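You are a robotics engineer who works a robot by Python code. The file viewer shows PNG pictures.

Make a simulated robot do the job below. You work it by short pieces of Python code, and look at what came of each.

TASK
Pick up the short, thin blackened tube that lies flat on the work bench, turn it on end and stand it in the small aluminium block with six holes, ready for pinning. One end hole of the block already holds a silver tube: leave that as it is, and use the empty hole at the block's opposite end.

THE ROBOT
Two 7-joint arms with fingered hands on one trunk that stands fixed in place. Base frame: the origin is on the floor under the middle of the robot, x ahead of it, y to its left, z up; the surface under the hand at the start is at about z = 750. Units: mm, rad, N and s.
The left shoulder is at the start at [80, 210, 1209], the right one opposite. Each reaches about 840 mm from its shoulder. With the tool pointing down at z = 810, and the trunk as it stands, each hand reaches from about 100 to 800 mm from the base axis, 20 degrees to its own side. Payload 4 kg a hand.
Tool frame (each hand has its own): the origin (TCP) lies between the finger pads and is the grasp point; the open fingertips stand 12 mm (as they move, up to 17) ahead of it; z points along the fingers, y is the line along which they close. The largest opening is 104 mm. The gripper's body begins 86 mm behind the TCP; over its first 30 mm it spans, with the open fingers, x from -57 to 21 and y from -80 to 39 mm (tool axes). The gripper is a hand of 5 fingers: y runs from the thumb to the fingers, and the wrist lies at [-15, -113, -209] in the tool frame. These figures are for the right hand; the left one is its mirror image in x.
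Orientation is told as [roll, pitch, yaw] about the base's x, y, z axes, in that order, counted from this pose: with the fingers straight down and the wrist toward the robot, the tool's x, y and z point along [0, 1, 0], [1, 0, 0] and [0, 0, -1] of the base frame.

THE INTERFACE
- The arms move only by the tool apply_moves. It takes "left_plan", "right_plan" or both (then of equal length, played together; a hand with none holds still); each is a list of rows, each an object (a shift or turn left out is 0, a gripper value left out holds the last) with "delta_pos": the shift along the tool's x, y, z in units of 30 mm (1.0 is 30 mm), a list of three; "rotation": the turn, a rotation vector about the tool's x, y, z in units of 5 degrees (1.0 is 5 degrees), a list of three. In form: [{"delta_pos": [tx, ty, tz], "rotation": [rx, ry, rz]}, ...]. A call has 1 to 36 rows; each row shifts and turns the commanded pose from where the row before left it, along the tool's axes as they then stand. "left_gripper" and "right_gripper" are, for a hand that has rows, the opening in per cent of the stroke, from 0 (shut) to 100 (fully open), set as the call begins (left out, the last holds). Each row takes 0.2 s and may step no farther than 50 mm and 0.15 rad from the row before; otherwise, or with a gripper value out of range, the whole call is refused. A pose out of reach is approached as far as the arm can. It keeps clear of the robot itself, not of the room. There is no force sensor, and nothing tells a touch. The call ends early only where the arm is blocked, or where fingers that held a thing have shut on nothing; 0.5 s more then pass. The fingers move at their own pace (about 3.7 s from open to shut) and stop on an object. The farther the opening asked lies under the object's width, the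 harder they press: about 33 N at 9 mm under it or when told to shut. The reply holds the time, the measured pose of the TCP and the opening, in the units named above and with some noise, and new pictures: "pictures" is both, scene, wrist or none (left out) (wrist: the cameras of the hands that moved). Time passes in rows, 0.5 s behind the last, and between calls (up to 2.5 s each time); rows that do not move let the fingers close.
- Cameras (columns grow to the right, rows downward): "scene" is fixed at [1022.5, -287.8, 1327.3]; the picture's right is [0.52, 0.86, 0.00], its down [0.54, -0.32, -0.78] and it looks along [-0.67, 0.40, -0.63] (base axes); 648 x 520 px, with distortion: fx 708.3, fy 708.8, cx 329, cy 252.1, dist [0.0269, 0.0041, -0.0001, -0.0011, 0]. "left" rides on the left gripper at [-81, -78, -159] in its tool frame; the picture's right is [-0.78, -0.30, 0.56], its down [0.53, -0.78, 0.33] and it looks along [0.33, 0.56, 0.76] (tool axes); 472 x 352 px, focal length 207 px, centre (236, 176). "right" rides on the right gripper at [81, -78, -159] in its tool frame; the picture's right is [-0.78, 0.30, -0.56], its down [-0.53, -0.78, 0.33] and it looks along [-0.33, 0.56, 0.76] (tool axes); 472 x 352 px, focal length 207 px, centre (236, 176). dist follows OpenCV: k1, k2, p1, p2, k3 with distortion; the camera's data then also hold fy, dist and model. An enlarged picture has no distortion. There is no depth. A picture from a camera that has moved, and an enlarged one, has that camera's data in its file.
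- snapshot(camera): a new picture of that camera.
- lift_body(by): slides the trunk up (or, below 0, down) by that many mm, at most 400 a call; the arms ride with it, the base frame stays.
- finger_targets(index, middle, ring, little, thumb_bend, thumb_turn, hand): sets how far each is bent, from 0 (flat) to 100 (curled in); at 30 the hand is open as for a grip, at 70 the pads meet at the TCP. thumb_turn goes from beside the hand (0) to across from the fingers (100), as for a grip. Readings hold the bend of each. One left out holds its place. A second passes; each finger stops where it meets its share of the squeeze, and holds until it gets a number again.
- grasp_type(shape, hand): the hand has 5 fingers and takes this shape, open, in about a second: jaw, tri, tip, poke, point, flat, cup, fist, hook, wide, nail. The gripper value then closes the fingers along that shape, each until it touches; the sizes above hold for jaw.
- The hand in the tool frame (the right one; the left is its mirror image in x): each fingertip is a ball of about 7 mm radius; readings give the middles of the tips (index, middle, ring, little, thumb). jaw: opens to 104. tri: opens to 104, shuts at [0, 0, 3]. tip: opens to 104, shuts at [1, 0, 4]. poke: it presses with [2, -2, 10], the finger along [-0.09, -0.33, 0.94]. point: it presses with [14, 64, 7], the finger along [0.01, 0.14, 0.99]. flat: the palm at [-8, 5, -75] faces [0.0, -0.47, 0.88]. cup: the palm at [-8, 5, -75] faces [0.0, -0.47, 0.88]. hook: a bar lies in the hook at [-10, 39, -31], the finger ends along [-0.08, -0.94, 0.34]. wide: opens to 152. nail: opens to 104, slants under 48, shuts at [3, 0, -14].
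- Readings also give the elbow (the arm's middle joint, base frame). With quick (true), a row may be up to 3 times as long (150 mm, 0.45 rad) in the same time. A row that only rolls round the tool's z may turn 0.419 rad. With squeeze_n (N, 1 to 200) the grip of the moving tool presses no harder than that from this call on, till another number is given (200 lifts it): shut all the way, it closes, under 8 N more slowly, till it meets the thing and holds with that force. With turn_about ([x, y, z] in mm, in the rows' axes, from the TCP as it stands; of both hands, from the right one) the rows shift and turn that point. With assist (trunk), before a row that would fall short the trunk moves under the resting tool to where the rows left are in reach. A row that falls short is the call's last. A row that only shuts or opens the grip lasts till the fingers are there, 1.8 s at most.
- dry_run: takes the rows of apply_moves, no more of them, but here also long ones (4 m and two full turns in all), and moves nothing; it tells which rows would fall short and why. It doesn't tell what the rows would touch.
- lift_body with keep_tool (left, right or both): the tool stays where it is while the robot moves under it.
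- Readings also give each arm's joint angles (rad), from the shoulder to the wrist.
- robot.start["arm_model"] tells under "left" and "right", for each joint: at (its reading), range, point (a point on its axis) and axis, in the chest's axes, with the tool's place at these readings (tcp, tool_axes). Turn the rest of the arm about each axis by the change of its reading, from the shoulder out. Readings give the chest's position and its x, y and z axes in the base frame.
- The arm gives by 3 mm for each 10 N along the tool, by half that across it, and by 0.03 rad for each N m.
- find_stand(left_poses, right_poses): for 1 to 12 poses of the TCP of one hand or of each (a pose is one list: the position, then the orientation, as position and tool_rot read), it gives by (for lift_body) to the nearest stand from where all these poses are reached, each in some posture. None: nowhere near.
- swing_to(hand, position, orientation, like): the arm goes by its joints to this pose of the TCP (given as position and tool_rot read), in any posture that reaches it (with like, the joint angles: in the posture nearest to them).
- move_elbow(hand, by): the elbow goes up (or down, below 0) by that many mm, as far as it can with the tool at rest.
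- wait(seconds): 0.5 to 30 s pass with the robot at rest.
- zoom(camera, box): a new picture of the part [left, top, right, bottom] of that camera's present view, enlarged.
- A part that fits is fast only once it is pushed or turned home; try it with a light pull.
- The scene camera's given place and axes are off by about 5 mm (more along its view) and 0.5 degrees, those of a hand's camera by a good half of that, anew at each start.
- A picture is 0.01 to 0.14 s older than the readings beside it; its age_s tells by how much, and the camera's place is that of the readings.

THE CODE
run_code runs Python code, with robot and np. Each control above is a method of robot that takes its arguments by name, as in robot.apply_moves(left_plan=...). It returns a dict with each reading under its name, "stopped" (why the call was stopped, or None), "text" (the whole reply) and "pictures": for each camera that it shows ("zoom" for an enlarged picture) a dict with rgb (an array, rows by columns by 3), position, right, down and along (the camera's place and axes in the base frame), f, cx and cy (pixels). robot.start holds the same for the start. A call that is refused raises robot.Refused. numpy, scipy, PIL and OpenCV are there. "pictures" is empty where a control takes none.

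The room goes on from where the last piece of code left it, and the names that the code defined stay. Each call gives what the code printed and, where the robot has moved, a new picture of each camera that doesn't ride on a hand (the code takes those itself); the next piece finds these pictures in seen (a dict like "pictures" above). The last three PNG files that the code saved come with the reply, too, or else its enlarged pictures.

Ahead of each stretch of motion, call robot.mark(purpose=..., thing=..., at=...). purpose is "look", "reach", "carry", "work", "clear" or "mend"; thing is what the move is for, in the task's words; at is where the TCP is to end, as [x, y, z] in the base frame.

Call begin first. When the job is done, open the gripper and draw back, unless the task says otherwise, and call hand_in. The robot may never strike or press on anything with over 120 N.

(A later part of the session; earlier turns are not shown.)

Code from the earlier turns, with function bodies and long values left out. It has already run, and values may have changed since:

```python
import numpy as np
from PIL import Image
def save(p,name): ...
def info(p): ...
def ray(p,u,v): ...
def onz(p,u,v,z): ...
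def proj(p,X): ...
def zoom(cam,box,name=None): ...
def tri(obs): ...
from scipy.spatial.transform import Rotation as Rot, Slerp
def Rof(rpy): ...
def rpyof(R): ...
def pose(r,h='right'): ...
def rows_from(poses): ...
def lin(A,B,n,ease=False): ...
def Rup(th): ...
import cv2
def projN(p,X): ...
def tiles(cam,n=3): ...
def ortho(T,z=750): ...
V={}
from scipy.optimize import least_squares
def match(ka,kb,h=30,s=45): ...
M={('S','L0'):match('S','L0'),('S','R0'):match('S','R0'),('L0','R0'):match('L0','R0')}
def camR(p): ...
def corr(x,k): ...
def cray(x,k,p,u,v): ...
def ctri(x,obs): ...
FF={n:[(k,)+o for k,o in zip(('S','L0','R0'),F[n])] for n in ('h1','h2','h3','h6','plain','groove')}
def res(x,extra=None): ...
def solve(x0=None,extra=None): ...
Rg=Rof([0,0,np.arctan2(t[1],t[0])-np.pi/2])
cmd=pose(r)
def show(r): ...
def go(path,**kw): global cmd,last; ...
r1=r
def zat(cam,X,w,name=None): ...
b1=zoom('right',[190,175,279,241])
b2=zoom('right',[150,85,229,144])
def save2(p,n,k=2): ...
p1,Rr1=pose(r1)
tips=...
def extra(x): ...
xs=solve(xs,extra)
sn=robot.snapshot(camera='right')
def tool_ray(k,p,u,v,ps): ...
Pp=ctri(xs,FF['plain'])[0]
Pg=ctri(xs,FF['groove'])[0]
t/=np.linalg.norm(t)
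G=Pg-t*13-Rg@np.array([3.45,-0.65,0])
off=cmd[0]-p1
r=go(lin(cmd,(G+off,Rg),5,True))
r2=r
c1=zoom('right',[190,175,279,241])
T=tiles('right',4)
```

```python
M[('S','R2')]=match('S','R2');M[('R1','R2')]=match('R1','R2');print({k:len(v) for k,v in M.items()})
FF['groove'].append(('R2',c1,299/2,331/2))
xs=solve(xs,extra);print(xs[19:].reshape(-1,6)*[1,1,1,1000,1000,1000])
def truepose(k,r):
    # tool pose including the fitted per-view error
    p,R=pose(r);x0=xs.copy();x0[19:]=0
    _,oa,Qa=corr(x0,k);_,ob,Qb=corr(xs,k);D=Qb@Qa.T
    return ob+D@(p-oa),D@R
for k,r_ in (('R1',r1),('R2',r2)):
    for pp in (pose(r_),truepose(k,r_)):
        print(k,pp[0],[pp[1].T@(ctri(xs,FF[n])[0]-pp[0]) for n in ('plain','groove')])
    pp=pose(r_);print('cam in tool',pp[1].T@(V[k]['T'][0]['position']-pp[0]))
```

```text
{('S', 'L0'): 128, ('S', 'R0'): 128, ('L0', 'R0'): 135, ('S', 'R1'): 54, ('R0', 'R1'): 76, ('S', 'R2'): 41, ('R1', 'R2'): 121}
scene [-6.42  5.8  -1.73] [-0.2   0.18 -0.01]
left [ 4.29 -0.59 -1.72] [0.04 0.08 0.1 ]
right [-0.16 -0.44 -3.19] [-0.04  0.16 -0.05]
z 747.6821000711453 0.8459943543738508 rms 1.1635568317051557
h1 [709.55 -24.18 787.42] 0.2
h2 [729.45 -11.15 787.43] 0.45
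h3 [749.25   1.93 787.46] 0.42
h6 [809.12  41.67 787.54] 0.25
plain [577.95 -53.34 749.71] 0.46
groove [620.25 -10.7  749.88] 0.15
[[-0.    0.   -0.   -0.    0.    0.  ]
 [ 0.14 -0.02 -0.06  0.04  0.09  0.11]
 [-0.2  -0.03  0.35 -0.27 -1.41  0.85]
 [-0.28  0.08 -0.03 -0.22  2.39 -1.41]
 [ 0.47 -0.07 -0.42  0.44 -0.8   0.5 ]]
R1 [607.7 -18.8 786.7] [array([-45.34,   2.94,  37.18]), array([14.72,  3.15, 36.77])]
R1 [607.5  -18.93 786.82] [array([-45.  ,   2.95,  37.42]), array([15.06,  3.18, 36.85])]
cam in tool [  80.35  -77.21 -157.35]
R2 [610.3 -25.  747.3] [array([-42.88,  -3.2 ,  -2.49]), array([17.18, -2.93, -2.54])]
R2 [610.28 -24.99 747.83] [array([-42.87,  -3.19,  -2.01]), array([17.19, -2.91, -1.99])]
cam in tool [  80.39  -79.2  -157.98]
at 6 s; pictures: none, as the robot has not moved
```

```python
CT=[]
def addCT(r,p):
    pp=pose(r);U,_,Vt=np.linalg.svd(camR(p));CT.append((pp[1].T@(p['position']-pp[0]),pp[1].T@U@Vt,(U@Vt).T@(pp[0]-p['position'])))
for k,r_ in (('R0',robot.start),('R1',r1),('R2',r2)): addCT(r_,V[k]['T'][0])
for c in CT: print(c[0],np.round(c[1].T,3).tolist(),c[2])
def toolpose(p):
    Rc=Rot.from_matrix(np.array([c[1] for c in CT])).mean().as_matrix();tc=np.mean([c[2] for c in CT],0)
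    U,_,Vt=np.linalg.svd(camR(p));C=U@Vt
    return p['position']+C@tc,C@Rc.T
for k in ('R0','R1','R2'): a=toolpose(V[k]['T'][0]);print(k,a[0],np.round(rpyof(a[1]),4).tolist())
def prune():
    for (ka,kb),m in M.items():
        P=[]
        for k,Gp in ((ka,m[:,:3]),(kb,m[:,3:])):
            o0,o,Q=corr(xs,k);d=(Gp-o0)@Q.T;P.append(o+d*((750+xs[18]-o[2])/d[:,2:3]))
        e=np.linalg.norm(P[0]-P[1],axis=1);M[(ka,kb)]=m[e<0.6];print(ka,kb,len(m),(e<0.6).sum(),np.median(e))
prune()
p1,Rr1=toolpose(b1)
tips=[('R1',b1,283,109.5,p1+Rr1@np.array(r1['right_fingertips'][0])),('R1',b1,235,267.5,p1+Rr1@np.array(r1['right_fingertips'][4]))]
xs=solve(xs,extra);print(xs[19:].reshape(-1,6)*[1,1,1,1000,1000,1000])
pp=toolpose(c1);print(pp[0],[pp[1].T@(ctri(xs,FF[n])[0]-pp[0]) for n in ('plain','groove')])
```

```text
[  80.4   -79.66 -158.62] [[-0.776, 0.297, -0.557], [-0.535, -0.777, 0.331], [-0.335, 0.555, 0.762]] [ -2.36  33.66 191.92]
[  80.35  -77.21 -157.35] [[-0.778, 0.296, -0.554], [-0.533, -0.778, 0.333], [-0.333, 0.555, 0.763]] [ -1.92  35.24 189.56]
[  80.39  -79.2  -157.98] [[-0.775, 0.296, -0.559], [-0.536, -0.776, 0.332], [-0.335, 0.557, 0.76]] [ -2.52  34.06 191.12]
R0 [ 434.23 -223.37  952.43] [-0.0007, 0.0018, 0.0003]
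R1 [608.88 -19.51 785.82] [-0.0014, -0.0025, -0.7787]
R2 [609.93 -24.99 747.55] [0.0001, 0.0007, -0.7765]
S L0 128 128 0.07866099416952599
S R0 128 127 0.11993664717009164
L0 R0 135 134 0.0542683528727691
S R1 54 54 0.18828576120942053
R0 R1 76 76 0.10213302327218597
S R2 41 41 0.23231737188569354
R1 R2 121 68 0.3103103796111025
scene [-6.51  6.06 -2.68] [-0.19  0.24  0.04]
left [ 3.44 -1.14 -1.27] [0.08 0.1  0.15]
right [-0.34 -1.4  -3.31] [-0.09  0.18  0.01]
z 747.8630680301808 0.8460967901410639 rms 0.5001199516789302
h1 [710.49 -24.18 787.62] 0.19
h2 [730.41 -11.17 787.62] 0.45
h3 [750.25   1.89 787.65] 0.42
h6 [810.19  41.56 787.73] 0.25
plain [578.79 -53.17 749.89] 0.46
groove [621.17 -10.58 750.07] 0.15
[[ 0.   -0.    0.   -0.   -0.    0.  ]
 [ 0.11 -0.04 -0.04  0.09  0.11  0.16]
 [ 0.01  0.07  0.4  -0.35 -1.2   0.76]
 [-0.48  0.04 -0.06 -0.13  2.68 -1.46]
 [ 0.46 -0.16 -0.45  0.39 -1.29  0.71]]
[609.93 -24.99 747.55] [array([-41.92,  -2.47,  -2.34]), array([18.16, -2.08, -2.51])]
at 6 s; pictures: none, as the robot has not moved
```

```python
tgt=cmd[0]+Rg@np.array([1.5,-1.4,6.5])
r=go(lin(cmd,(tgt,Rg),2))
c2=zoom('right',[190,175,279,241]);save2(c2,'c1.png');pp=toolpose(c2);print(pp[0],np.round(rpyof(pp[1]),4).tolist())
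```

```text
stopped None t 7.3
position [609.0, -21.7, 742.9]
tool_rot [0.004, 0.0, -0.777]
finger_gap 16.8
bend [73.0, 93.0, 95.0, 96.0, 50.0, 100.0]
fingertips [[3.0, 14.4, -13.3], [-8.8, -4.2, -46.2], [-24.7, -7.7, -54.7], [-35.7, -7.6, -61.8], [2.0, -17.1, -14.3]]
joint angles [-0.473, 0.831, -0.188, 0.55, -0.522, -1.278, 1.518]
elbow [268.2, -120.2, 991.4]
cmd [610.48 -22.07 738.8 ] [0.0, 0.0, -0.779]
[611.49 -22.77 742.44] [0.0039, -0.003, -0.7754]
at 7 s; pictures: scene, c1.png
```

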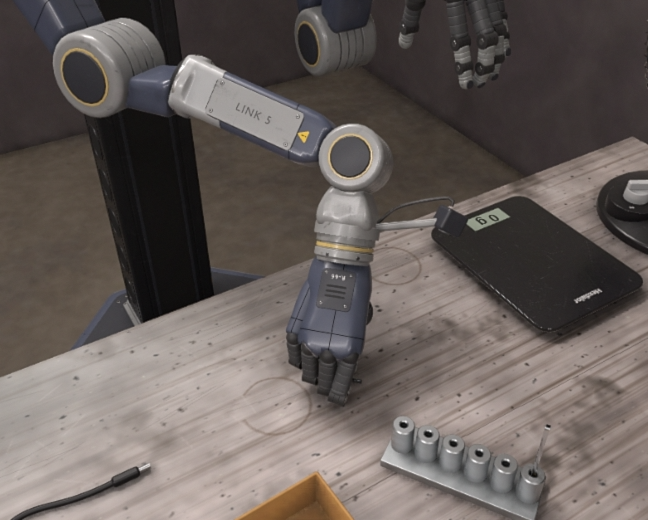

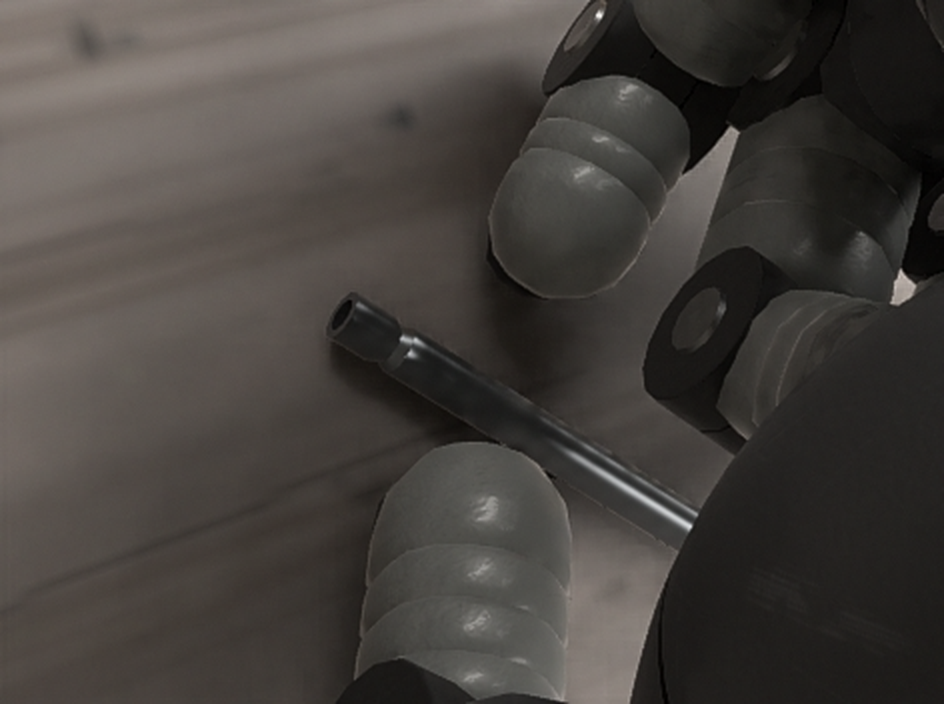

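```python
r=go([cmd],right_gripper=0,squeeze_n=5)
c2=zoom('right',[190,175,279,241]);save2(c2,'c1.png');pp=toolpose(c2);print(pp[0],np.round(rpyof(pp[1]),4).tolist())
```

```text
stopped None t 9.0
position [609.2, -21.6, 742.6]
tool_rot [0.005, -0.005, -0.777]
finger_gap 1.8
bend [76.0, 96.0, 98.0, 99.0, 50.0, 100.0]
fingertips [[5.9, 6.1, -14.6], [-9.4, -3.8, -51.5], [-25.2, -6.7, -60.1], [-35.2, -6.9, -66.0], [2.6, -9.2, -16.6]]
joint angles [-0.473, 0.829, -0.188, 0.552, -0.522, -1.278, 1.52]
elbow [268.2, -120.2, 991.4]
cmd [610.48 -22.07 738.8 ] [0.0, 0.0, -0.779]
[611.64 -22.71 742.19] [0.0048, -0.0033, -0.7754]
at 9 s; pictures: scene, c1.png
```

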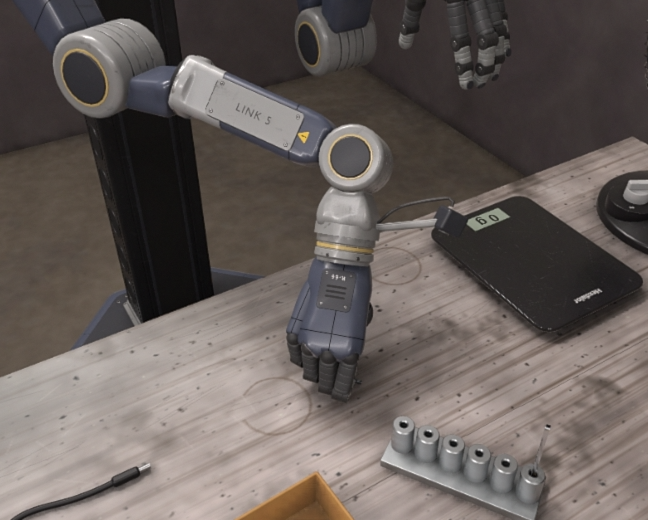

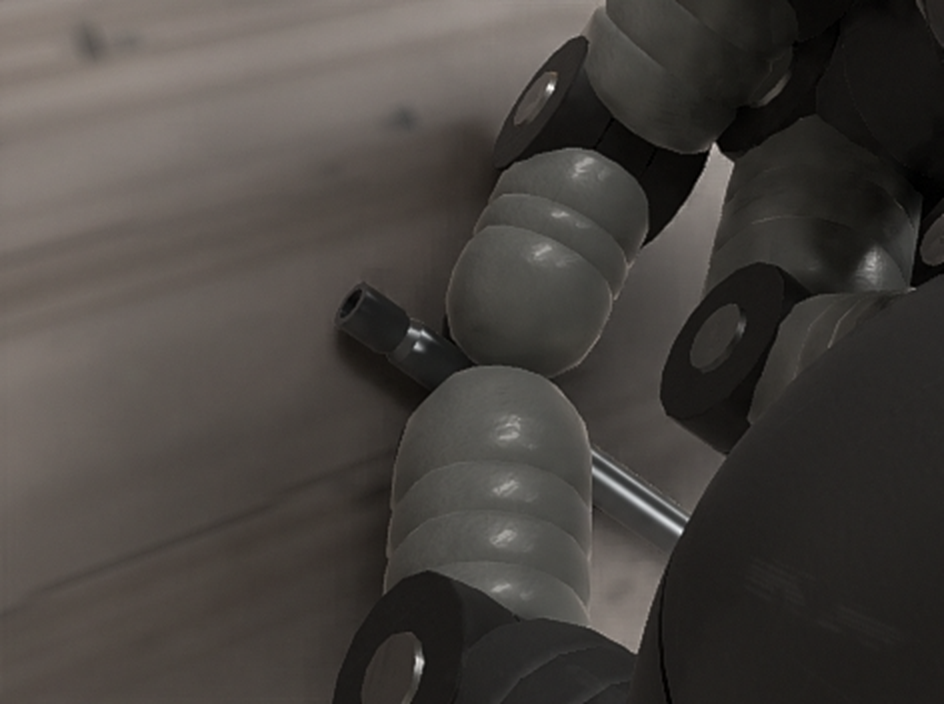

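```python
robot.mark(purpose='carry',thing='blackened tube',at=[717,-17,812])
r=go(lin(cmd,(cmd[0]+[0,0,56],Rg),7));r3=r
c3=zoom('right',[190,175,279,241]);save2(c3,'c1.png');pp=toolpose(c3);print(pp[0],np.round(rpyof(pp[1]),4).tolist())
a1=zat('scene',pp[0]+[0,0,10],130,'a1.png');a2=zat('left',pp[0]+[0,0,10],80,'a2.png')
```

```text
stopped None t 10.9
position [609.4, -23.7, 796.8]
tool_rot [0.001, 0.0, -0.775]
finger_gap 0.2
bend [76.0, 100.0, 100.0, 100.0, 50.0, 100.0]
fingertips [[4.1, 5.7, -13.5], [-8.4, -2.5, -57.4], [-24.7, -5.0, -64.2], [-37.3, -7.0, -69.0], [3.0, -8.8, -14.4]]
joint angles [-0.463, 0.82, -0.178, 0.75, -0.506, -1.435, 1.407]
elbow [266.0, -121.2, 989.9]
cmd [610.48 -22.07 794.8 ] [0.0, 0.0, -0.779]
[611.27 -21.62 796.97] [0.0013, -0.0008, -0.7762]
at 11 s; pictures: scene, c1.png, a1.png, a2.png
```

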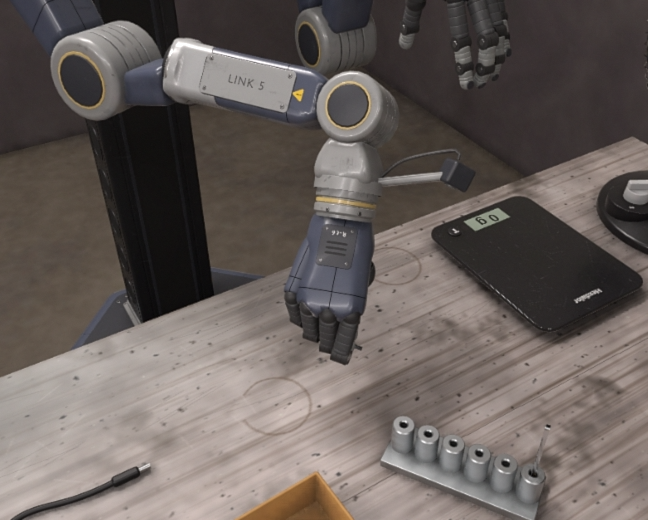

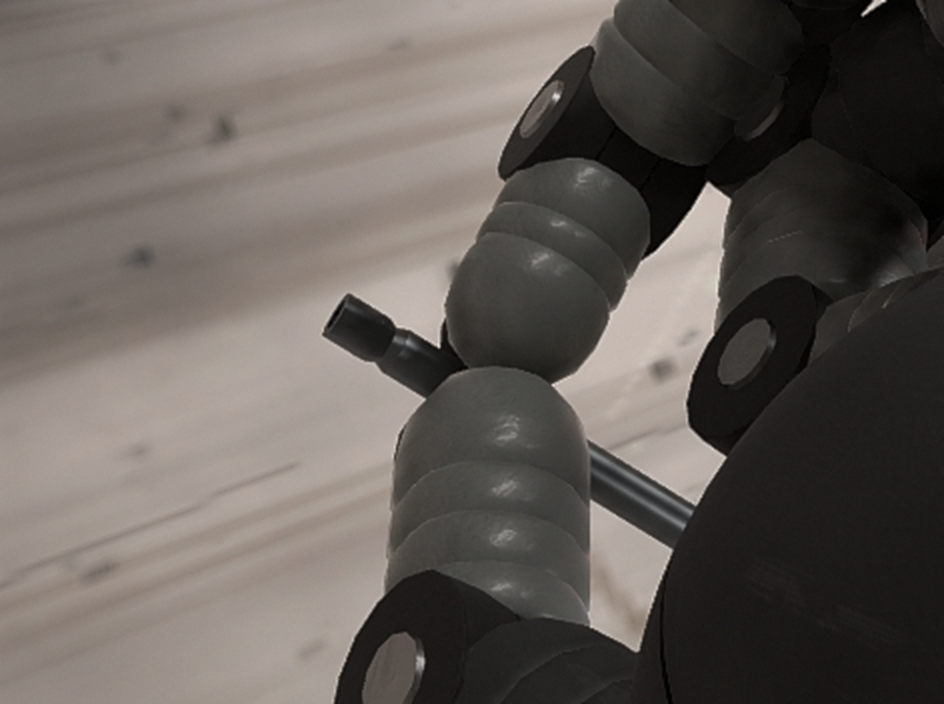

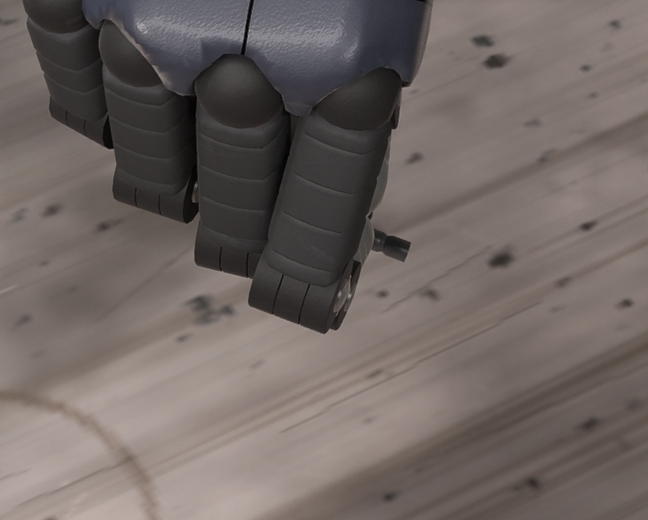

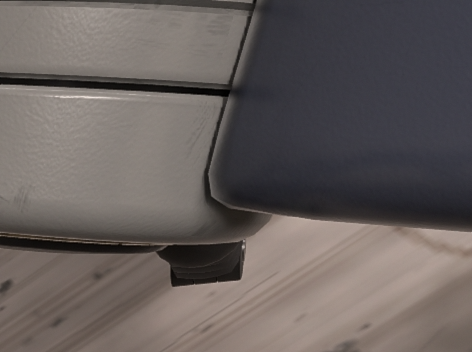

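```python
addCT(r3,c3)
T=tiles('right',4);V['R3']=dict(cam='right',T=T,o=ortho(T))
M[('S','R3')]=match('S','R3');xs=solve(xs,extra);prune()
d1=zoom('scene',[335,328,385,368],'d1.png');d2=zoom('right',[215,197,265,234]);save2(d2,'d2.png')
def line2(oa,ob):
    ns=[]
    for k,p,q1,q2 in (oa,ob):
        o,da=cray(xs,k,p,*q1);_,db=cray(xs,k,p,*q2);n=np.cross(da,db);ns.append(n/np.linalg.norm(n))
    d=np.cross(*ns);return d/np.linalg.norm(d),np.linalg.norm(d)
pp=toolpose(c3)
d,s=line2(('S',a1,(376,238.5),(406.5,250.5)),('R3',c3,(168,157),(340,260.5)));print(pp[1].T@d,s)
X,e=ctri(xs,[('S',a1,406.5,250.5),('R3',c3,168,157)]);print(pp[1].T@(X-pp[0]),e)
L=robot.snapshot(camera='left')['pictures']['left'];save2(L,'L.png')
```

```text
scene [-6.25  6.45 -3.32] [-0.19  0.21  0.01]
left [ 3.67 -1.2  -1.46] [0.06 0.09 0.11]
right [ 0.17 -1.05 -2.93] [-0.07  0.16 -0.04]
z 747.5687429134499 0.8372897164521742 rms 0.5514177405736476
h1 [710.75 -24.31 787.35] 0.19
h2 [730.68 -11.27 787.36] 0.44
h3 [750.52   1.81 787.38] 0.41
h6 [810.47  41.58 787.47] 0.25
plain [578.97 -53.43 749.6 ] 0.46
groove [621.34 -10.77 749.78] 0.15
S L0 128 128 0.08048775489950066
S R0 127 127 0.11786609603027791
L0 R0 134 134 0.055035160280824655
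S R1 54 54 0.18587073096422715
R0 R1 76 76 0.09967842857081513
S R2 41 41 0.2243190445341002
R1 R2 68 68 0.06657512665678075
S R3 60 58 0.1569518775893297
[0.98 0.09 0.2 ] 0.9329372726798639
[14.24  0.18 -3.04] [-0.12 -0.08  0.05  0.12  0.08 -0.05]
at 11 s; pictures: d1.png, d2.png, L.png
```

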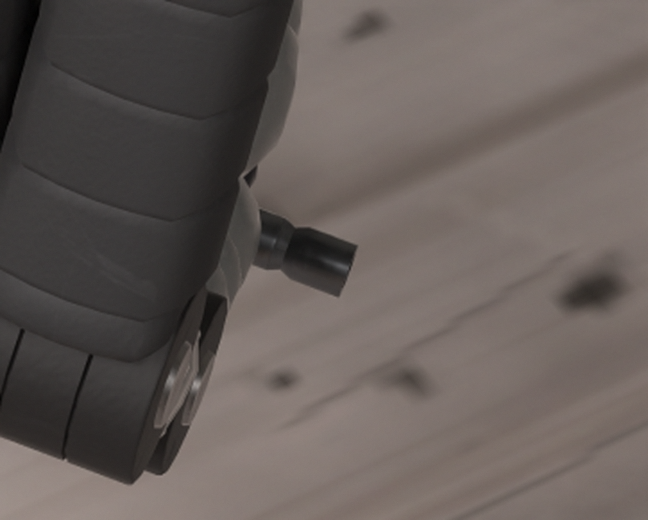

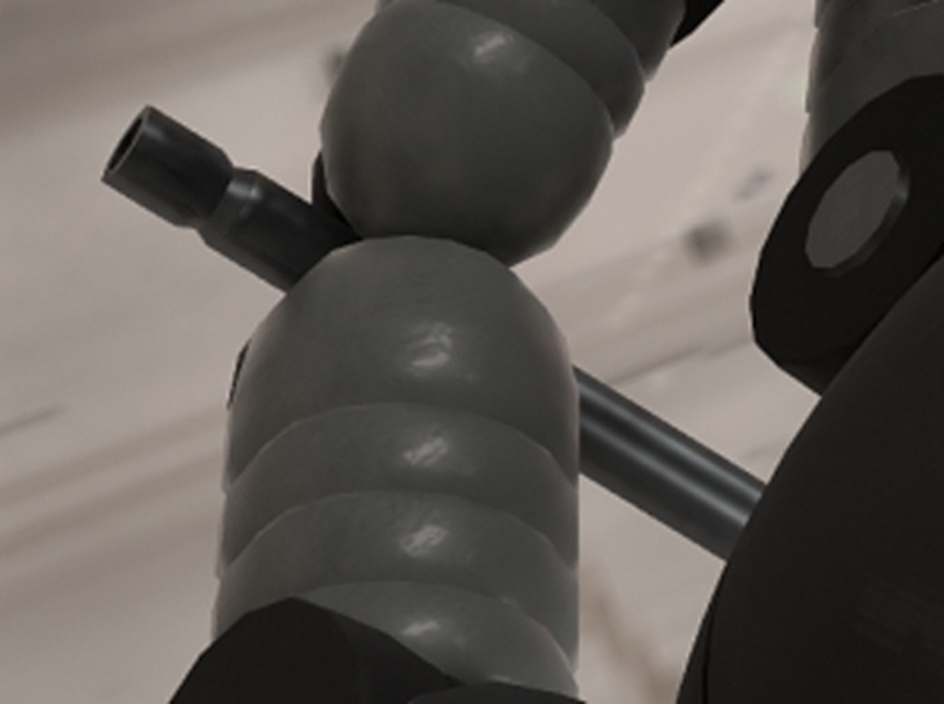

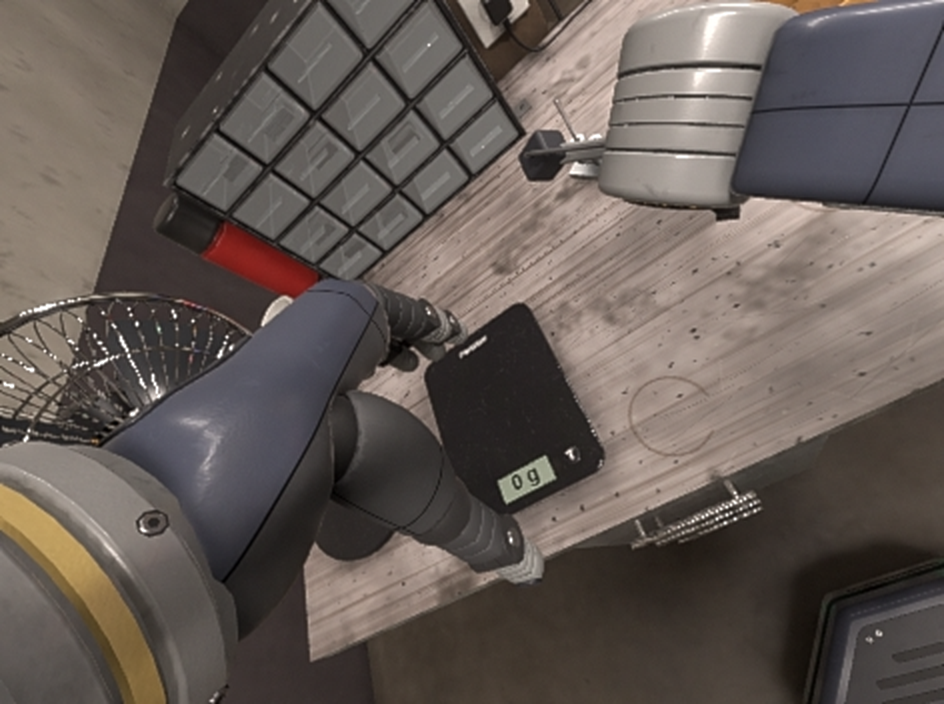

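```python
am=robot.start['arm_model']['right']
def fk(q,r):
    R=np.eye(3);tt=np.zeros(3);pts=[];axs=[]
    for i in range(7):
        a=np.array(am['axis'][i]);p=np.array(am['point'][i]);pts.append(R@p+tt);axs.append(R@a)
        Q=Rot.from_rotvec(a/np.linalg.norm(a)*(q[i]-am['at'][i])).as_matrix()
        tt=tt+R@(p-Q@p);R=R@Q
    C=np.array(r['chest axes']).T;c=np.array(r['chest position'])
    return c+C@(R@am['tcp']+tt),C@R@np.array(am['tool_axes']).T,[c+C@p for p in pts],[C@a for a in axs]
f=fk(r3['right_joint angles'],r3);print(f[0],f[2][5],f[3][5],r3['chest position'],f[1].T@(f[2][5]-f[0]))
u_t=pp[1].T@line2(('S',d1,(256,236.5),(348,271)),('R3',d2,(127/2,143/2),(745/2,521/2)))[0];print(np.round(u_t,3).tolist())
def ik(P,R,q0,r):
    def fn(q):
        f=fk(q,r);return np.r_[f[0]-P,300*Rot.from_matrix(f[1]@R.T).as_rotvec(),0.5*(q-q0)[:4]]
    lo,hi=np.array(am['range']).T
    s=least_squares(fn,q0,bounds=(lo,hi));return s.x,np.linalg.norm(s.fun[:6])
H=ctri(xs,FF['h1'])[0]
top_t=np.array([14.24,0.18,-3.04]);low_t=top_t-60.1*u_t
for th in (35,42,48,55):
    R=Rup(th);P=H+[0,0,-15]-R@low_t
    q=np.array(r3['right_joint angles'])
    for P_,R_ in lin(pp,(P,R),8): q,e=ik(P_,R_,q,r3)
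    f=fk(q,r3);print(th,P,q,round(e,2),'wrist',f[2][5],'ax6',f[3][5],'elbow',f[2][3])
w=zoom('scene',[270,55,432,185],'w.png')
f=fk(r3['right_joint angles'],r3);W=pp[0]+pp[1]@np.array([-15,-113,-209])
def cproj(k,p,X):
    o0,o,Q=corr(xs,k);X=np.atleast_2d(X);u,v,_=projN(p,(X-o)@Q+o0);return np.c_[u,v]
im=w['rgb'].copy();a=f[3][5];e1=np.cross(a,[0,0,1]);e1/=np.linalg.norm(e1);e2=np.cross(a,e1)
for s in (-36,36):
    for q_ in cproj('S',w,[W+a*s+35*(np.cos(t_)*e1+np.sin(t_)*e2) for t_ in np.linspace(0,6.28,50)]): cv2.circle(im,tuple(int(v) for v in q_),1,(255,0,0),-1)
Image.fromarray(im).save('w.png')
```

```text
[606.59 -20.5  797.31] [ 514.79   48.11 1006.46] [ 0.45 -0.67  0.59] [2.6, 1.7, 1208.5] [ -14.94 -113.47 -209.24]
[0.98, 0.089, 0.177]
35 [724.91 -20.72 817.02] [-0.51  0.5   0.31  0.9  -1.57 -0.26  3.  ] 83.32 wrist [476.16 -66.51 897.84] ax6 [ 0.22 -0.09  0.97] elbow [ 187.47 -141.36  935.95]
42 [724.37 -19.03 817.02] [-0.44  0.49  0.29  0.89 -1.57 -0.1   3.  ] 78.97 wrist [481.12 -88.78 893.42] ax6 [ 0.23 -0.09  0.97] elbow [ 189.67 -149.93  934.87]
48 [723.74 -17.63 817.02] [-0.25  0.73 -0.07  0.17  0.18  0.67  1.48] 0.0 wrist [499.41 -97.2  802.09] ax6 [ 0.19 -0.98 -0.09] elbow [ 260.87 -163.56  972.66]
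55 [722.83 -16.1  817.02] [-0.19  0.78 -0.05  0.08 -0.13  0.71  1.7 ] 0.01 wrist [ 509.86 -122.41  802.09] ax6 [ 0.31 -0.94  0.13] elbow [ 273.74 -171.14  981.73]
at 11 s; pictures: w.png
```

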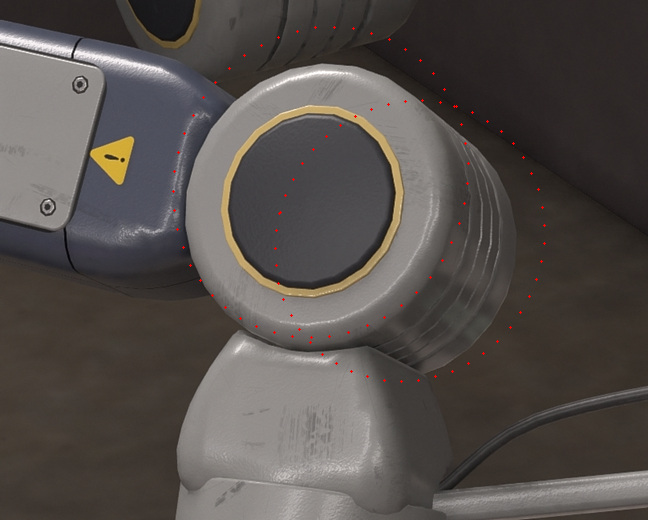

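```python
def Rins(th,k,u):
    ex=np.array([1.,0,0]);ax=np.cross(u,ex);ang=np.arcsin(np.linalg.norm(ax))
    return Rup(th)@Rot.from_rotvec(ax/np.linalg.norm(ax)*ang*k).as_matrix()
Ri=Rins(51,0.35,u_t)
Ph=H+[0,0,15+60]-Ri@low_t
qa=np.array(r3['right_joint angles'])
qb,e=ik(Ph,Ri,np.array([-0.22,0.5,0,0.9,0,0.4,1.57]),r3);print(Ph,qb,e)
path=[]
fa=fk(qa,r3)
for s in np.linspace(0,1,11):
    f=fk(qa+(qb-qa)*s,r3);print(round(s,1),f[0],'low',f[0]+f[1]@low_t,'wrist',f[2][5])
rr=dict(r3);rr['chest position']=np.array(r3['chest position'])-[0,0,60]
q,e=ik(H+[0,0,-15]-Ri@low_t,Ri,qb,rr);f=fk(q,rr);print(q,e,f[2][5],f[3][5],f[2][3])
```

```text
[720.5  -18.25 907.92] [-0.23  0.55 -0.    0.73 -0.03  0.36  1.61] 0.0004449298187919317
0.0 [606.59 -20.5  797.31] low [571.62 -48.8  810.91] wrist [ 514.79   48.11 1006.46]
0.1 [627.32  -4.06 784.4 ] low [593.03 -35.39 791.56] wrist [517.48  32.56 992.9 ]
0.2 [646.32  12.02 777.62] low [612.94 -21.06 777.79] wrist [519.3   16.87 979.42]
0.3 [663.74  26.27 777.22] low [631.54  -7.21 770.07] wrist [520.25   1.07 966.05]
0.4 [679.59  37.26 783.08] low [648.91   4.76 768.55] wrist [520.31 -14.79 952.79]
0.5 [693.72  43.69 794.76] low [664.97  13.48 773.08] wrist [519.49 -30.66 939.66]
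0.6 [705.78  44.49 811.53] low [679.48  17.76 783.2 ] wrist [517.79 -46.51 926.67]
0.7 [715.23  38.89 832.43] low [692.    16.61 798.19] wrist [515.19 -62.29 913.84]
0.8 [721.38  26.48 856.31] low [701.9    9.35 817.12] wrist [511.71 -77.96 901.19]
0.9 [723.41   7.28 881.9 ] low [708.43  -4.33 838.89] wrist [507.35 -93.47 888.71]
1.0 [720.5  -18.25 907.93] low [710.75 -24.31 862.35] wrist [ 502.12 -108.79  876.44]
[-0.23  0.59 -0.    0.57 -0.02  0.48  1.61] 0.0005149849155559905 [ 502.12 -108.79  786.44] [ 0.24 -0.97  0.02] [ 226.99 -174.07  888.61]
at 11 s; pictures: none, as the robot has not moved
```

```python
N=22;path=[];q=qa.copy();dR0=Rot.from_matrix(cmd[1]@fa[1].T).as_rotvec()
for i in range(1,N+1):
    s=i/N;s=0.4*s+0.6*(3*s*s-2*s**3)
    P=cmd[0]+(Ph-cmd[0])*s;P[2]=cmd[0][2]+(Ph[2]-cmd[0][2])*(s+0.35*s*(1-s));P[1]+=60*s*(1-s)
    ql=qa+(qb-qa)*s
    sol=least_squares(lambda v:np.r_[fk(np.r_[v,ql[4:]],r3)[0]-P,100*(v[2]-ql[2])],q[:4]);q=np.r_[sol.x,ql[4:]];f=fk(q,r3)
    path.append((P,Rot.from_rotvec(dR0*(1-s)).as_matrix()@Rot.from_matrix(f[1]).as_matrix()))
    if i%2==0: print(P,q,'low',P+f[1]@low_t,'wrist',f[2][5])
path[-1]=(Ph,Ri)
rows=rows_from([cmd]+path);print(max(np.linalg.norm(r_['rotation'])*np.radians(5) for r_ in rows))
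print(robot.dry_run(right_plan=rows)['text'])
```

```text
[616.01 -19.01 802.39] [-0.42  0.73 -0.17  0.9  -0.48 -1.34  1.42] low [580.55 -49.06 809.32] wrist [ 503.18   24.69 1007.91]
[624.23 -15.03 813.27] [-0.38  0.63 -0.16  1.06 -0.45 -1.21  1.43] low [589.3  -46.43 811.5 ] wrist [ 485.62   -2.81 1006.97]
[634.53 -10.99 826.3 ] [-0.34  0.54 -0.14  1.16 -0.4  -1.04  1.45] low [601.24 -42.48 815.84] wrist [ 472.94  -28.75 1000.8 ]
[646.32  -7.65 840.35] [-0.31  0.48 -0.12  1.21 -0.35 -0.85  1.47] low [615.57 -37.9  821.68] wrist [465.55 -51.94 989.48]
[659.    -5.6  854.45] [-0.28  0.44 -0.1   1.21 -0.3  -0.64  1.5 ] low [631.44 -33.36 828.4 ] wrist [463.33 -71.52 973.81]
[671.98  -5.14 867.8 ] [-0.25  0.42 -0.08  1.18 -0.24 -0.43  1.52] low [647.99 -29.41 835.48] wrist [465.66 -86.94 955.09]
[684.66  -6.32 879.77] [-0.24  0.43 -0.06  1.1  -0.18 -0.23  1.55] low [664.35 -26.44 842.47] wrist [471.52 -97.98 935.01]
[696.45  -8.84 889.96] [-0.23  0.45 -0.04  1.01 -0.13 -0.03  1.57] low [679.64 -24.61 849.  ] wrist [ 479.62 -104.82  915.49]
[706.75 -12.16 898.11] [-0.23  0.48 -0.03  0.9  -0.09  0.13  1.59] low [693.   -23.86 854.72] wrist [ 488.42 -108.13  898.35]
[714.97 -15.57 904.12] [-0.23  0.52 -0.01  0.8  -0.05  0.27  1.6 ] low [703.63 -23.91 859.28] wrist [ 496.38 -109.03  885.04]
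[720.5  -18.25 907.92] [-0.23  0.55 -0.    0.73 -0.03  0.36  1.61] low [710.75 -24.31 862.35] wrist [ 502.12 -108.79  876.44]
0.09499588163945162
every row is in reach
right fingertips at the last pose, as now bent (base frame): [[715.0, -33.0, 912.0], [682.0, -61.0, 896.0], [677.0, -64.0, 880.0], [674.0, -67.0, 867.0], [703.0, -25.0, 911.0]]
at 11 s; pictures: scene
```

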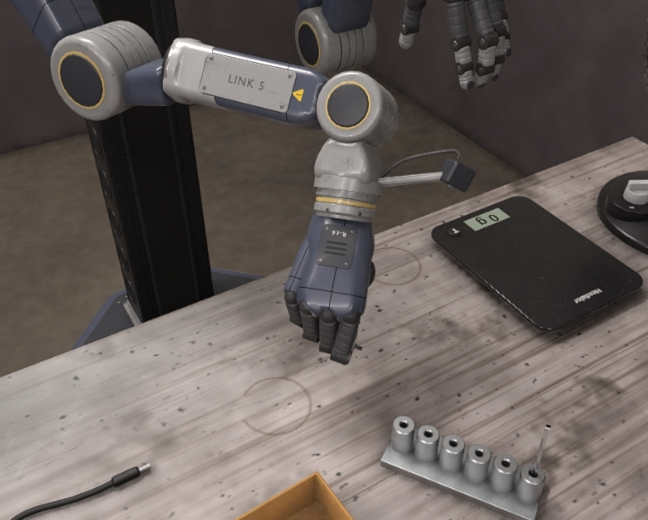

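```python
robot.mark(purpose='carry',thing='blackened tube',at=(H+[0,0,-15]-Ri@low_t).tolist())
r=go(path);r4=r
c4=zoom('right',[190,175,279,241]);save2(c4,'c1.png');addCT(r4,c4);pp=toolpose(c4);print(pp[0],np.round(rpyof(pp[1]),4).tolist(),r['chest position'])
mid=pp[0]+pp[1]@(top_t+low_t)/2
a1=zat('scene',mid,130,'a1.png');a2=zat('left',mid,80);save2(a2,'a2.png')
```

```text
stopped None t 15.8
position [719.2, -18.0, 908.1]
tool_rot [1.632, -0.032, -0.68]
finger_gap 0.1
bend [76.0, 100.0, 100.0, 100.0, 50.0, 100.0]
fingertips [[3.7, 4.9, -13.8], [-8.4, -2.5, -57.4], [-24.7, -5.0, -64.2], [-37.3, -7.0, -69.0], [3.0, -8.8, -14.4]]
joint angles [-0.257, 0.534, 0.047, 0.768, -0.093, 0.34, 1.648]
elbow [211.2, -174.0, 939.3]
cmd [720.5  -18.25 907.92] [1.633, -0.031, -0.682]
[717.55 -20.03 907.68] [1.6314, -0.0302, -0.6804] [2.5, 1.2, 1208.5]
at 16 s; pictures: scene, c1.png, a1.png, a2.png
```

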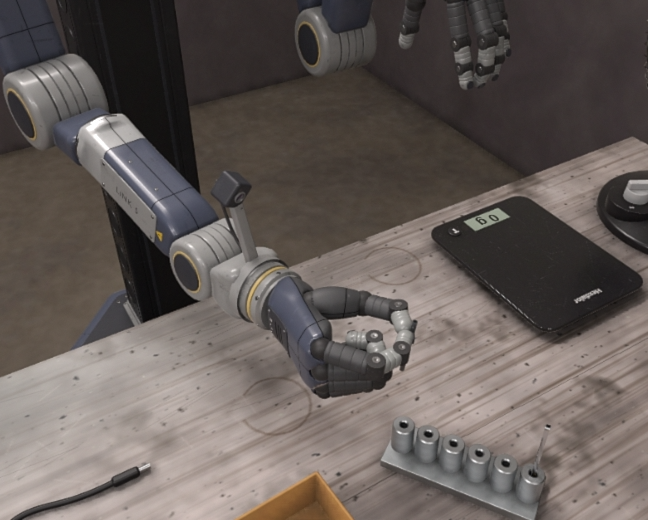

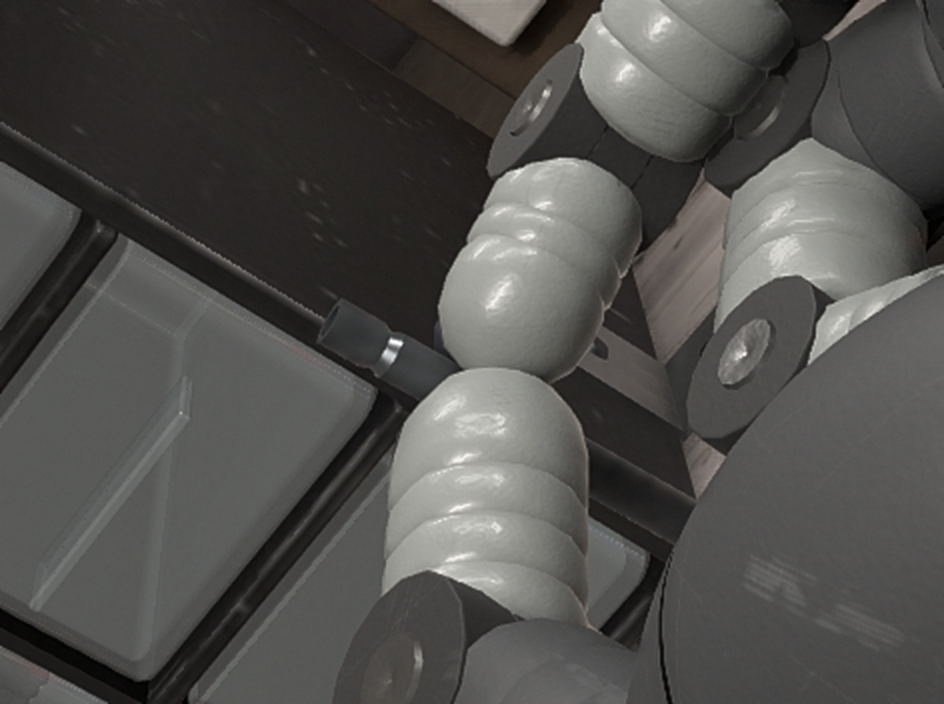

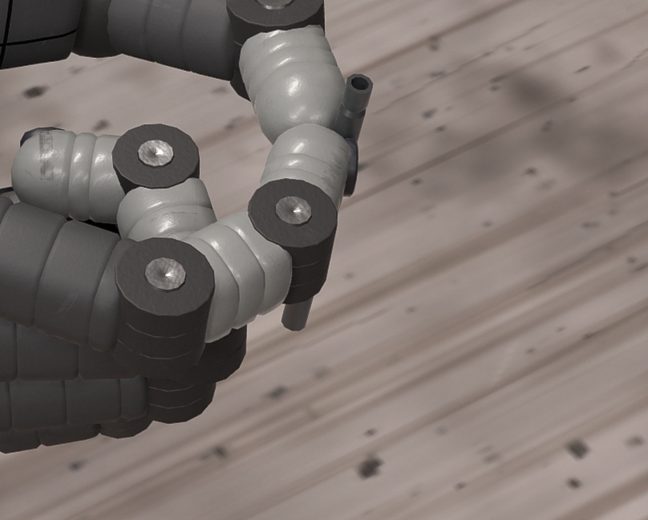

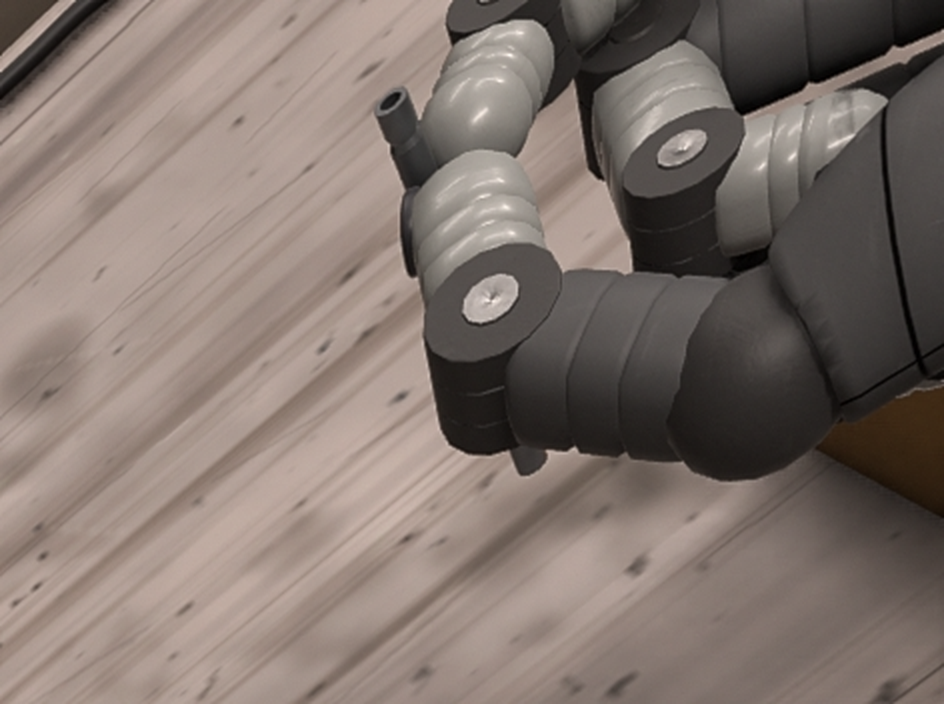

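```python
T=tiles('left',4);V['L1']=dict(cam='left',T=T,o=ortho(T));print(T[0]['position'],V['L0']['T'][0]['position'])
M[('S','L1')]=match('S','L1');xs=solve(xs,extra)
Xt,e=ctri(xs,[('S',a1,360,82.5),('L1',a2,392/2,101/2)]);print('top',Xt,e,pp[1].T@(Xt-pp[0]))
Xl,e=ctri(xs,[('S',a1,294.5,322.5),('L1',a2,530.5/2,460/2)]);print('low',Xl,e,pp[1].T@(Xl-pp[0]))
d=Xt-Xl;print(np.linalg.norm(d),np.round(d/np.linalg.norm(d),3).tolist(),np.round(pp[1].T@d/np.linalg.norm(d),3).tolist())
e1_=zoom('scene',[372,330,432,392],'e1.png')
e2_=zoom('scene',[160,200,430,417],'e2.png')
L=robot.snapshot(camera='left')['pictures']['left'];save2(L,'L.png')
```

```text
[ 369.4  115.6 1157.3] [ 369.1  114.  1157.2]
scene [-6.29  6.35 -3.36] [-0.19  0.21  0.01]
left [ 4.04 -1.39 -1.65] [ 0.11 -0.02  0.05]
right [ 0.13 -1.07 -3.  ] [-0.07  0.16 -0.03]
z 747.6199508282971 0.8356306460714761 rms 0.5207867620222998
h1 [710.75 -24.27 787.4 ] 0.19
h2 [730.69 -11.23 787.41] 0.44
h3 [750.53   1.85 787.44] 0.41
h6 [810.49  41.61 787.53] 0.25
plain [578.97 -53.38 749.65] 0.46
groove [621.35 -10.73 749.83] 0.15
top [712.5  -25.53 922.67] [ 0.07  0.12  0.03 -0.07 -0.12 -0.03] [15.42 -0.01 -6.53]
low [707.93 -30.15 863.43] [-0.01 -0.01 -0.    0.01  0.01  0.  ] [-43.28  -2.45 -16.57]
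59.59410202051656 [0.077, 0.077, 0.994] [0.985, 0.041, 0.168]
at 16 s; pictures: e1.png, e2.png, L.png
```

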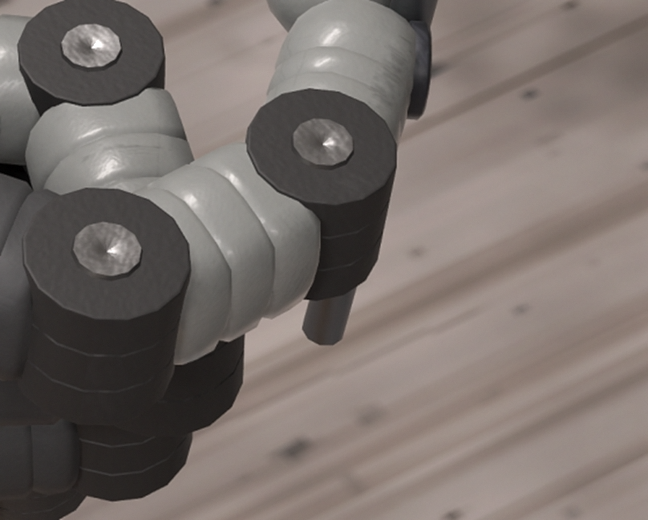

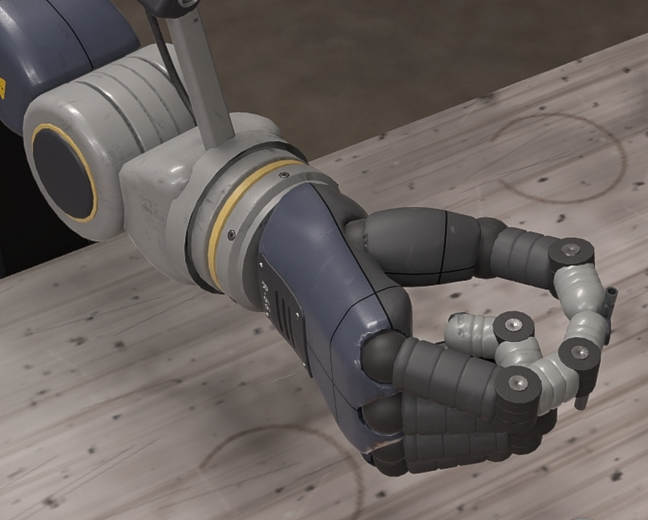

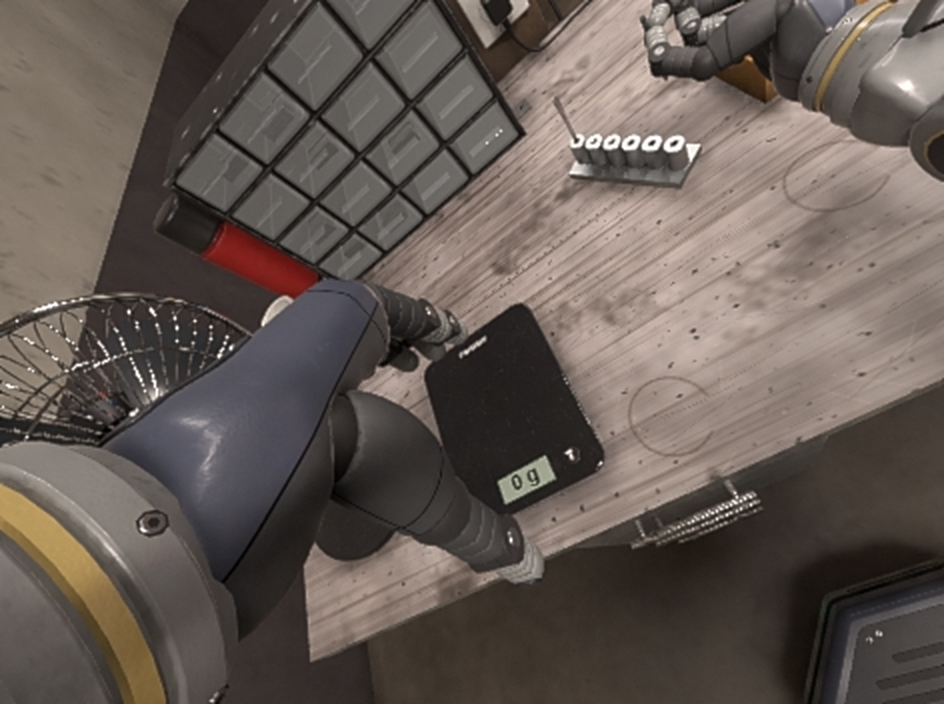

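```python
r=robot.lift_body(by=-60);show(r);cmd=(cmd[0]-[0,0,60],cmd[1]);r5=r
top_t=pp[1].T@(Xt-pp[0]);low_t=pp[1].T@(Xl-pp[0])
def look(k):
    global pp,a1,a2,xs,c5
    c5=zoom('right',[190,175,279,241]);pp=toolpose(c5);print('tool',pp[0],np.round(rpyof(pp[1]),4).tolist(),'pred low',pp[0]+pp[1]@low_t,'wrist',pp[0]+pp[1]@[-15,-113,-209])
    T=tiles('left',4);V[k]=dict(cam='left',T=T,o=ortho(T));M[('S',k)]=match('S',k)
    import io,contextlib
    with contextlib.redirect_stdout(io.StringIO()): xs=solve(xs,extra)
    mid=pp[0]+pp[1]@(top_t*0.3+low_t*0.7)
    a1=zat('scene',mid,100,'a1.png');a2=zat('left',mid,70);save2(a2,'a2.png')
    Hh=ctri(xs,FF['h1'])[0];print('H',Hh,cproj('S',a1,Hh),2*cproj(k,a2,Hh),len(M[('S',k)]))
look('L2')
```

```text
stopped None t 17.1
position [718.0, -18.9, 849.3]
tool_rot [1.632, -0.032, -0.68]
finger_gap 0.1
bend [76.0, 100.0, 100.0, 100.0, 50.0, 100.0]
fingertips [[3.7, 4.9, -13.8], [-8.4, -2.5, -57.4], [-24.7, -5.0, -64.2], [-37.3, -7.0, -69.0], [3.0, -8.8, -14.4]]
joint angles [-0.267, 0.534, 0.068, 0.768, -0.119, 0.34, 1.662]
elbow [209.8, -171.5, 879.3]
tool [718.51 -19.94 848.6 ] [1.6304, -0.0313, -0.681] pred low [708.89 -30.12 804.36] wrist [ 500.64 -110.78  817.67]
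H [710.72 -24.3  787.39] [[359.81 340.24]] [[456.91 634.73]] 103
at 17 s; pictures: scene, a1.png, a2.png
```

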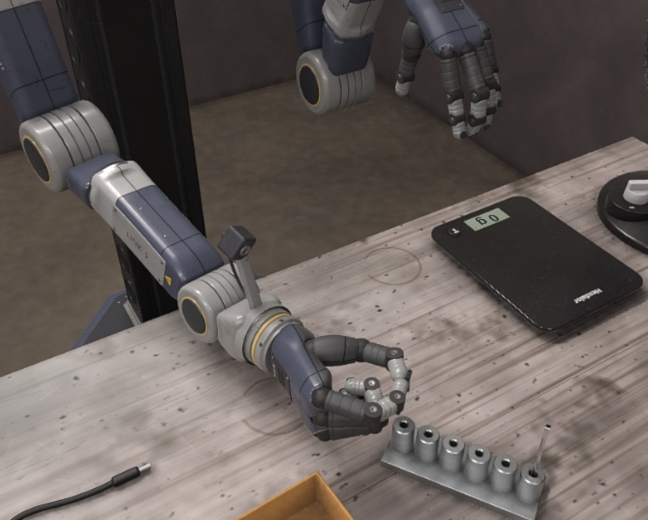

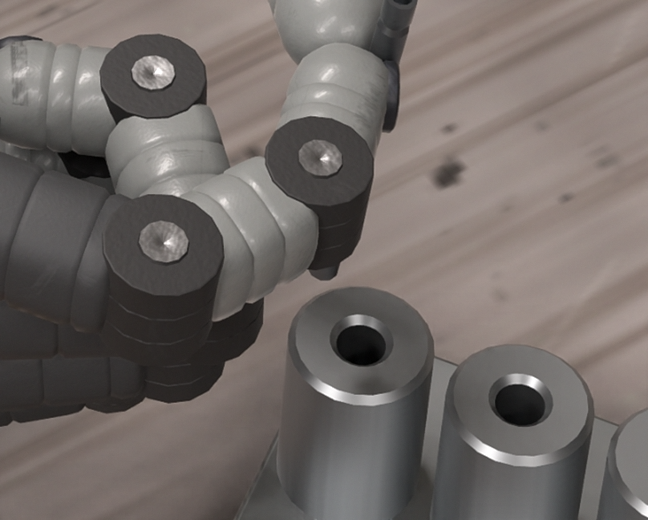

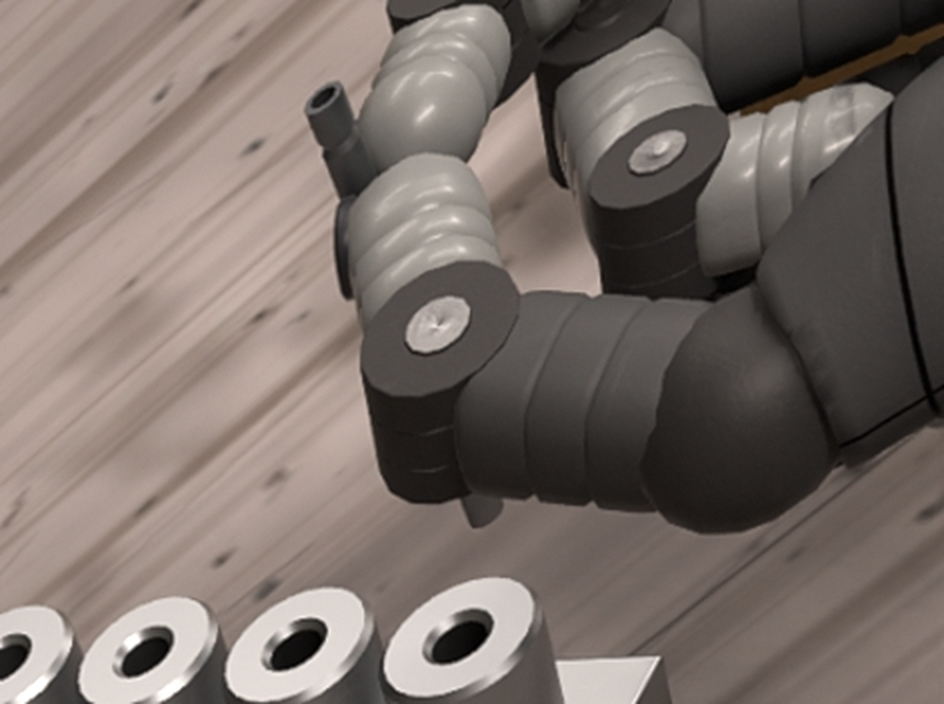

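```python
Xl,e=ctri(xs,[('S',a1,325.5,267.5),('L2',a2,485/2,511/2)]);print('low',Xl,e)
Hh,e=ctri(xs,[('S',a1,361.5,341),('L2',a2,458/2,636/2)]);print('hole',Hh,e)
low_t=pp[1].T@(Xl-pp[0])
dlt=Hh+[0,0,3.5]-Xl;print(dlt)
assert np.linalg.norm(dlt-[1.8,5.8,-13.5])<2.5
r=go(lin(cmd,(cmd[0]+dlt,cmd[1]),4,True))
look('L3')
f1=zat('scene',Hh+[0,0,3],50,'a1.png');f2=zat('left',Hh+[0,0,3],36);save2(f2,'a2.png')
print(cproj('S',f1,[Hh,Hh+[0,0,3.5]]),2*cproj('L3',f2,[Hh,Hh+[0,0,3.5]]))
```

```text
low [707.69 -29.82 804.05] [ 0.15  0.27  0.05 -0.15 -0.27 -0.05]
hole [710.75 -24.22 787.16] [ 0.08  0.15  0.03 -0.08 -0.15 -0.03]
[  3.06   5.6  -13.39]
stopped None t 18.4
position [722.7, -13.9, 836.0]
tool_rot [1.632, -0.03, -0.681]
finger_gap 0.1
bend [76.0, 100.0, 100.0, 100.0, 50.0, 100.0]
fingertips [[3.7, 4.9, -13.8], [-8.4, -2.5, -57.4], [-24.7, -5.0, -64.2], [-37.3, -7.0, -69.0], [3.0, -8.8, -14.4]]
joint angles [-0.283, 0.569, 0.089, 0.67, -0.105, 0.403, 1.634]
elbow [216.2, -167.1, 884.6]
cmd [723.56 -12.65 834.54] [1.633, -0.031, -0.682]
tool [720.05 -14.53 834.44] [1.6323, -0.0316, -0.6803] pred low [709.3  -24.36 789.85] wrist [ 502.29 -105.48  803.07]
H [710.69 -24.31 787.39] [[327.58 288.75]] [[468.1  506.79]] 96
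[[371.6  151.26]
 [374.96 120.62]] [[411.01 446.54]
 [400.56 406.36]]
at 18 s; pictures: scene, a1.png, a2.png
```

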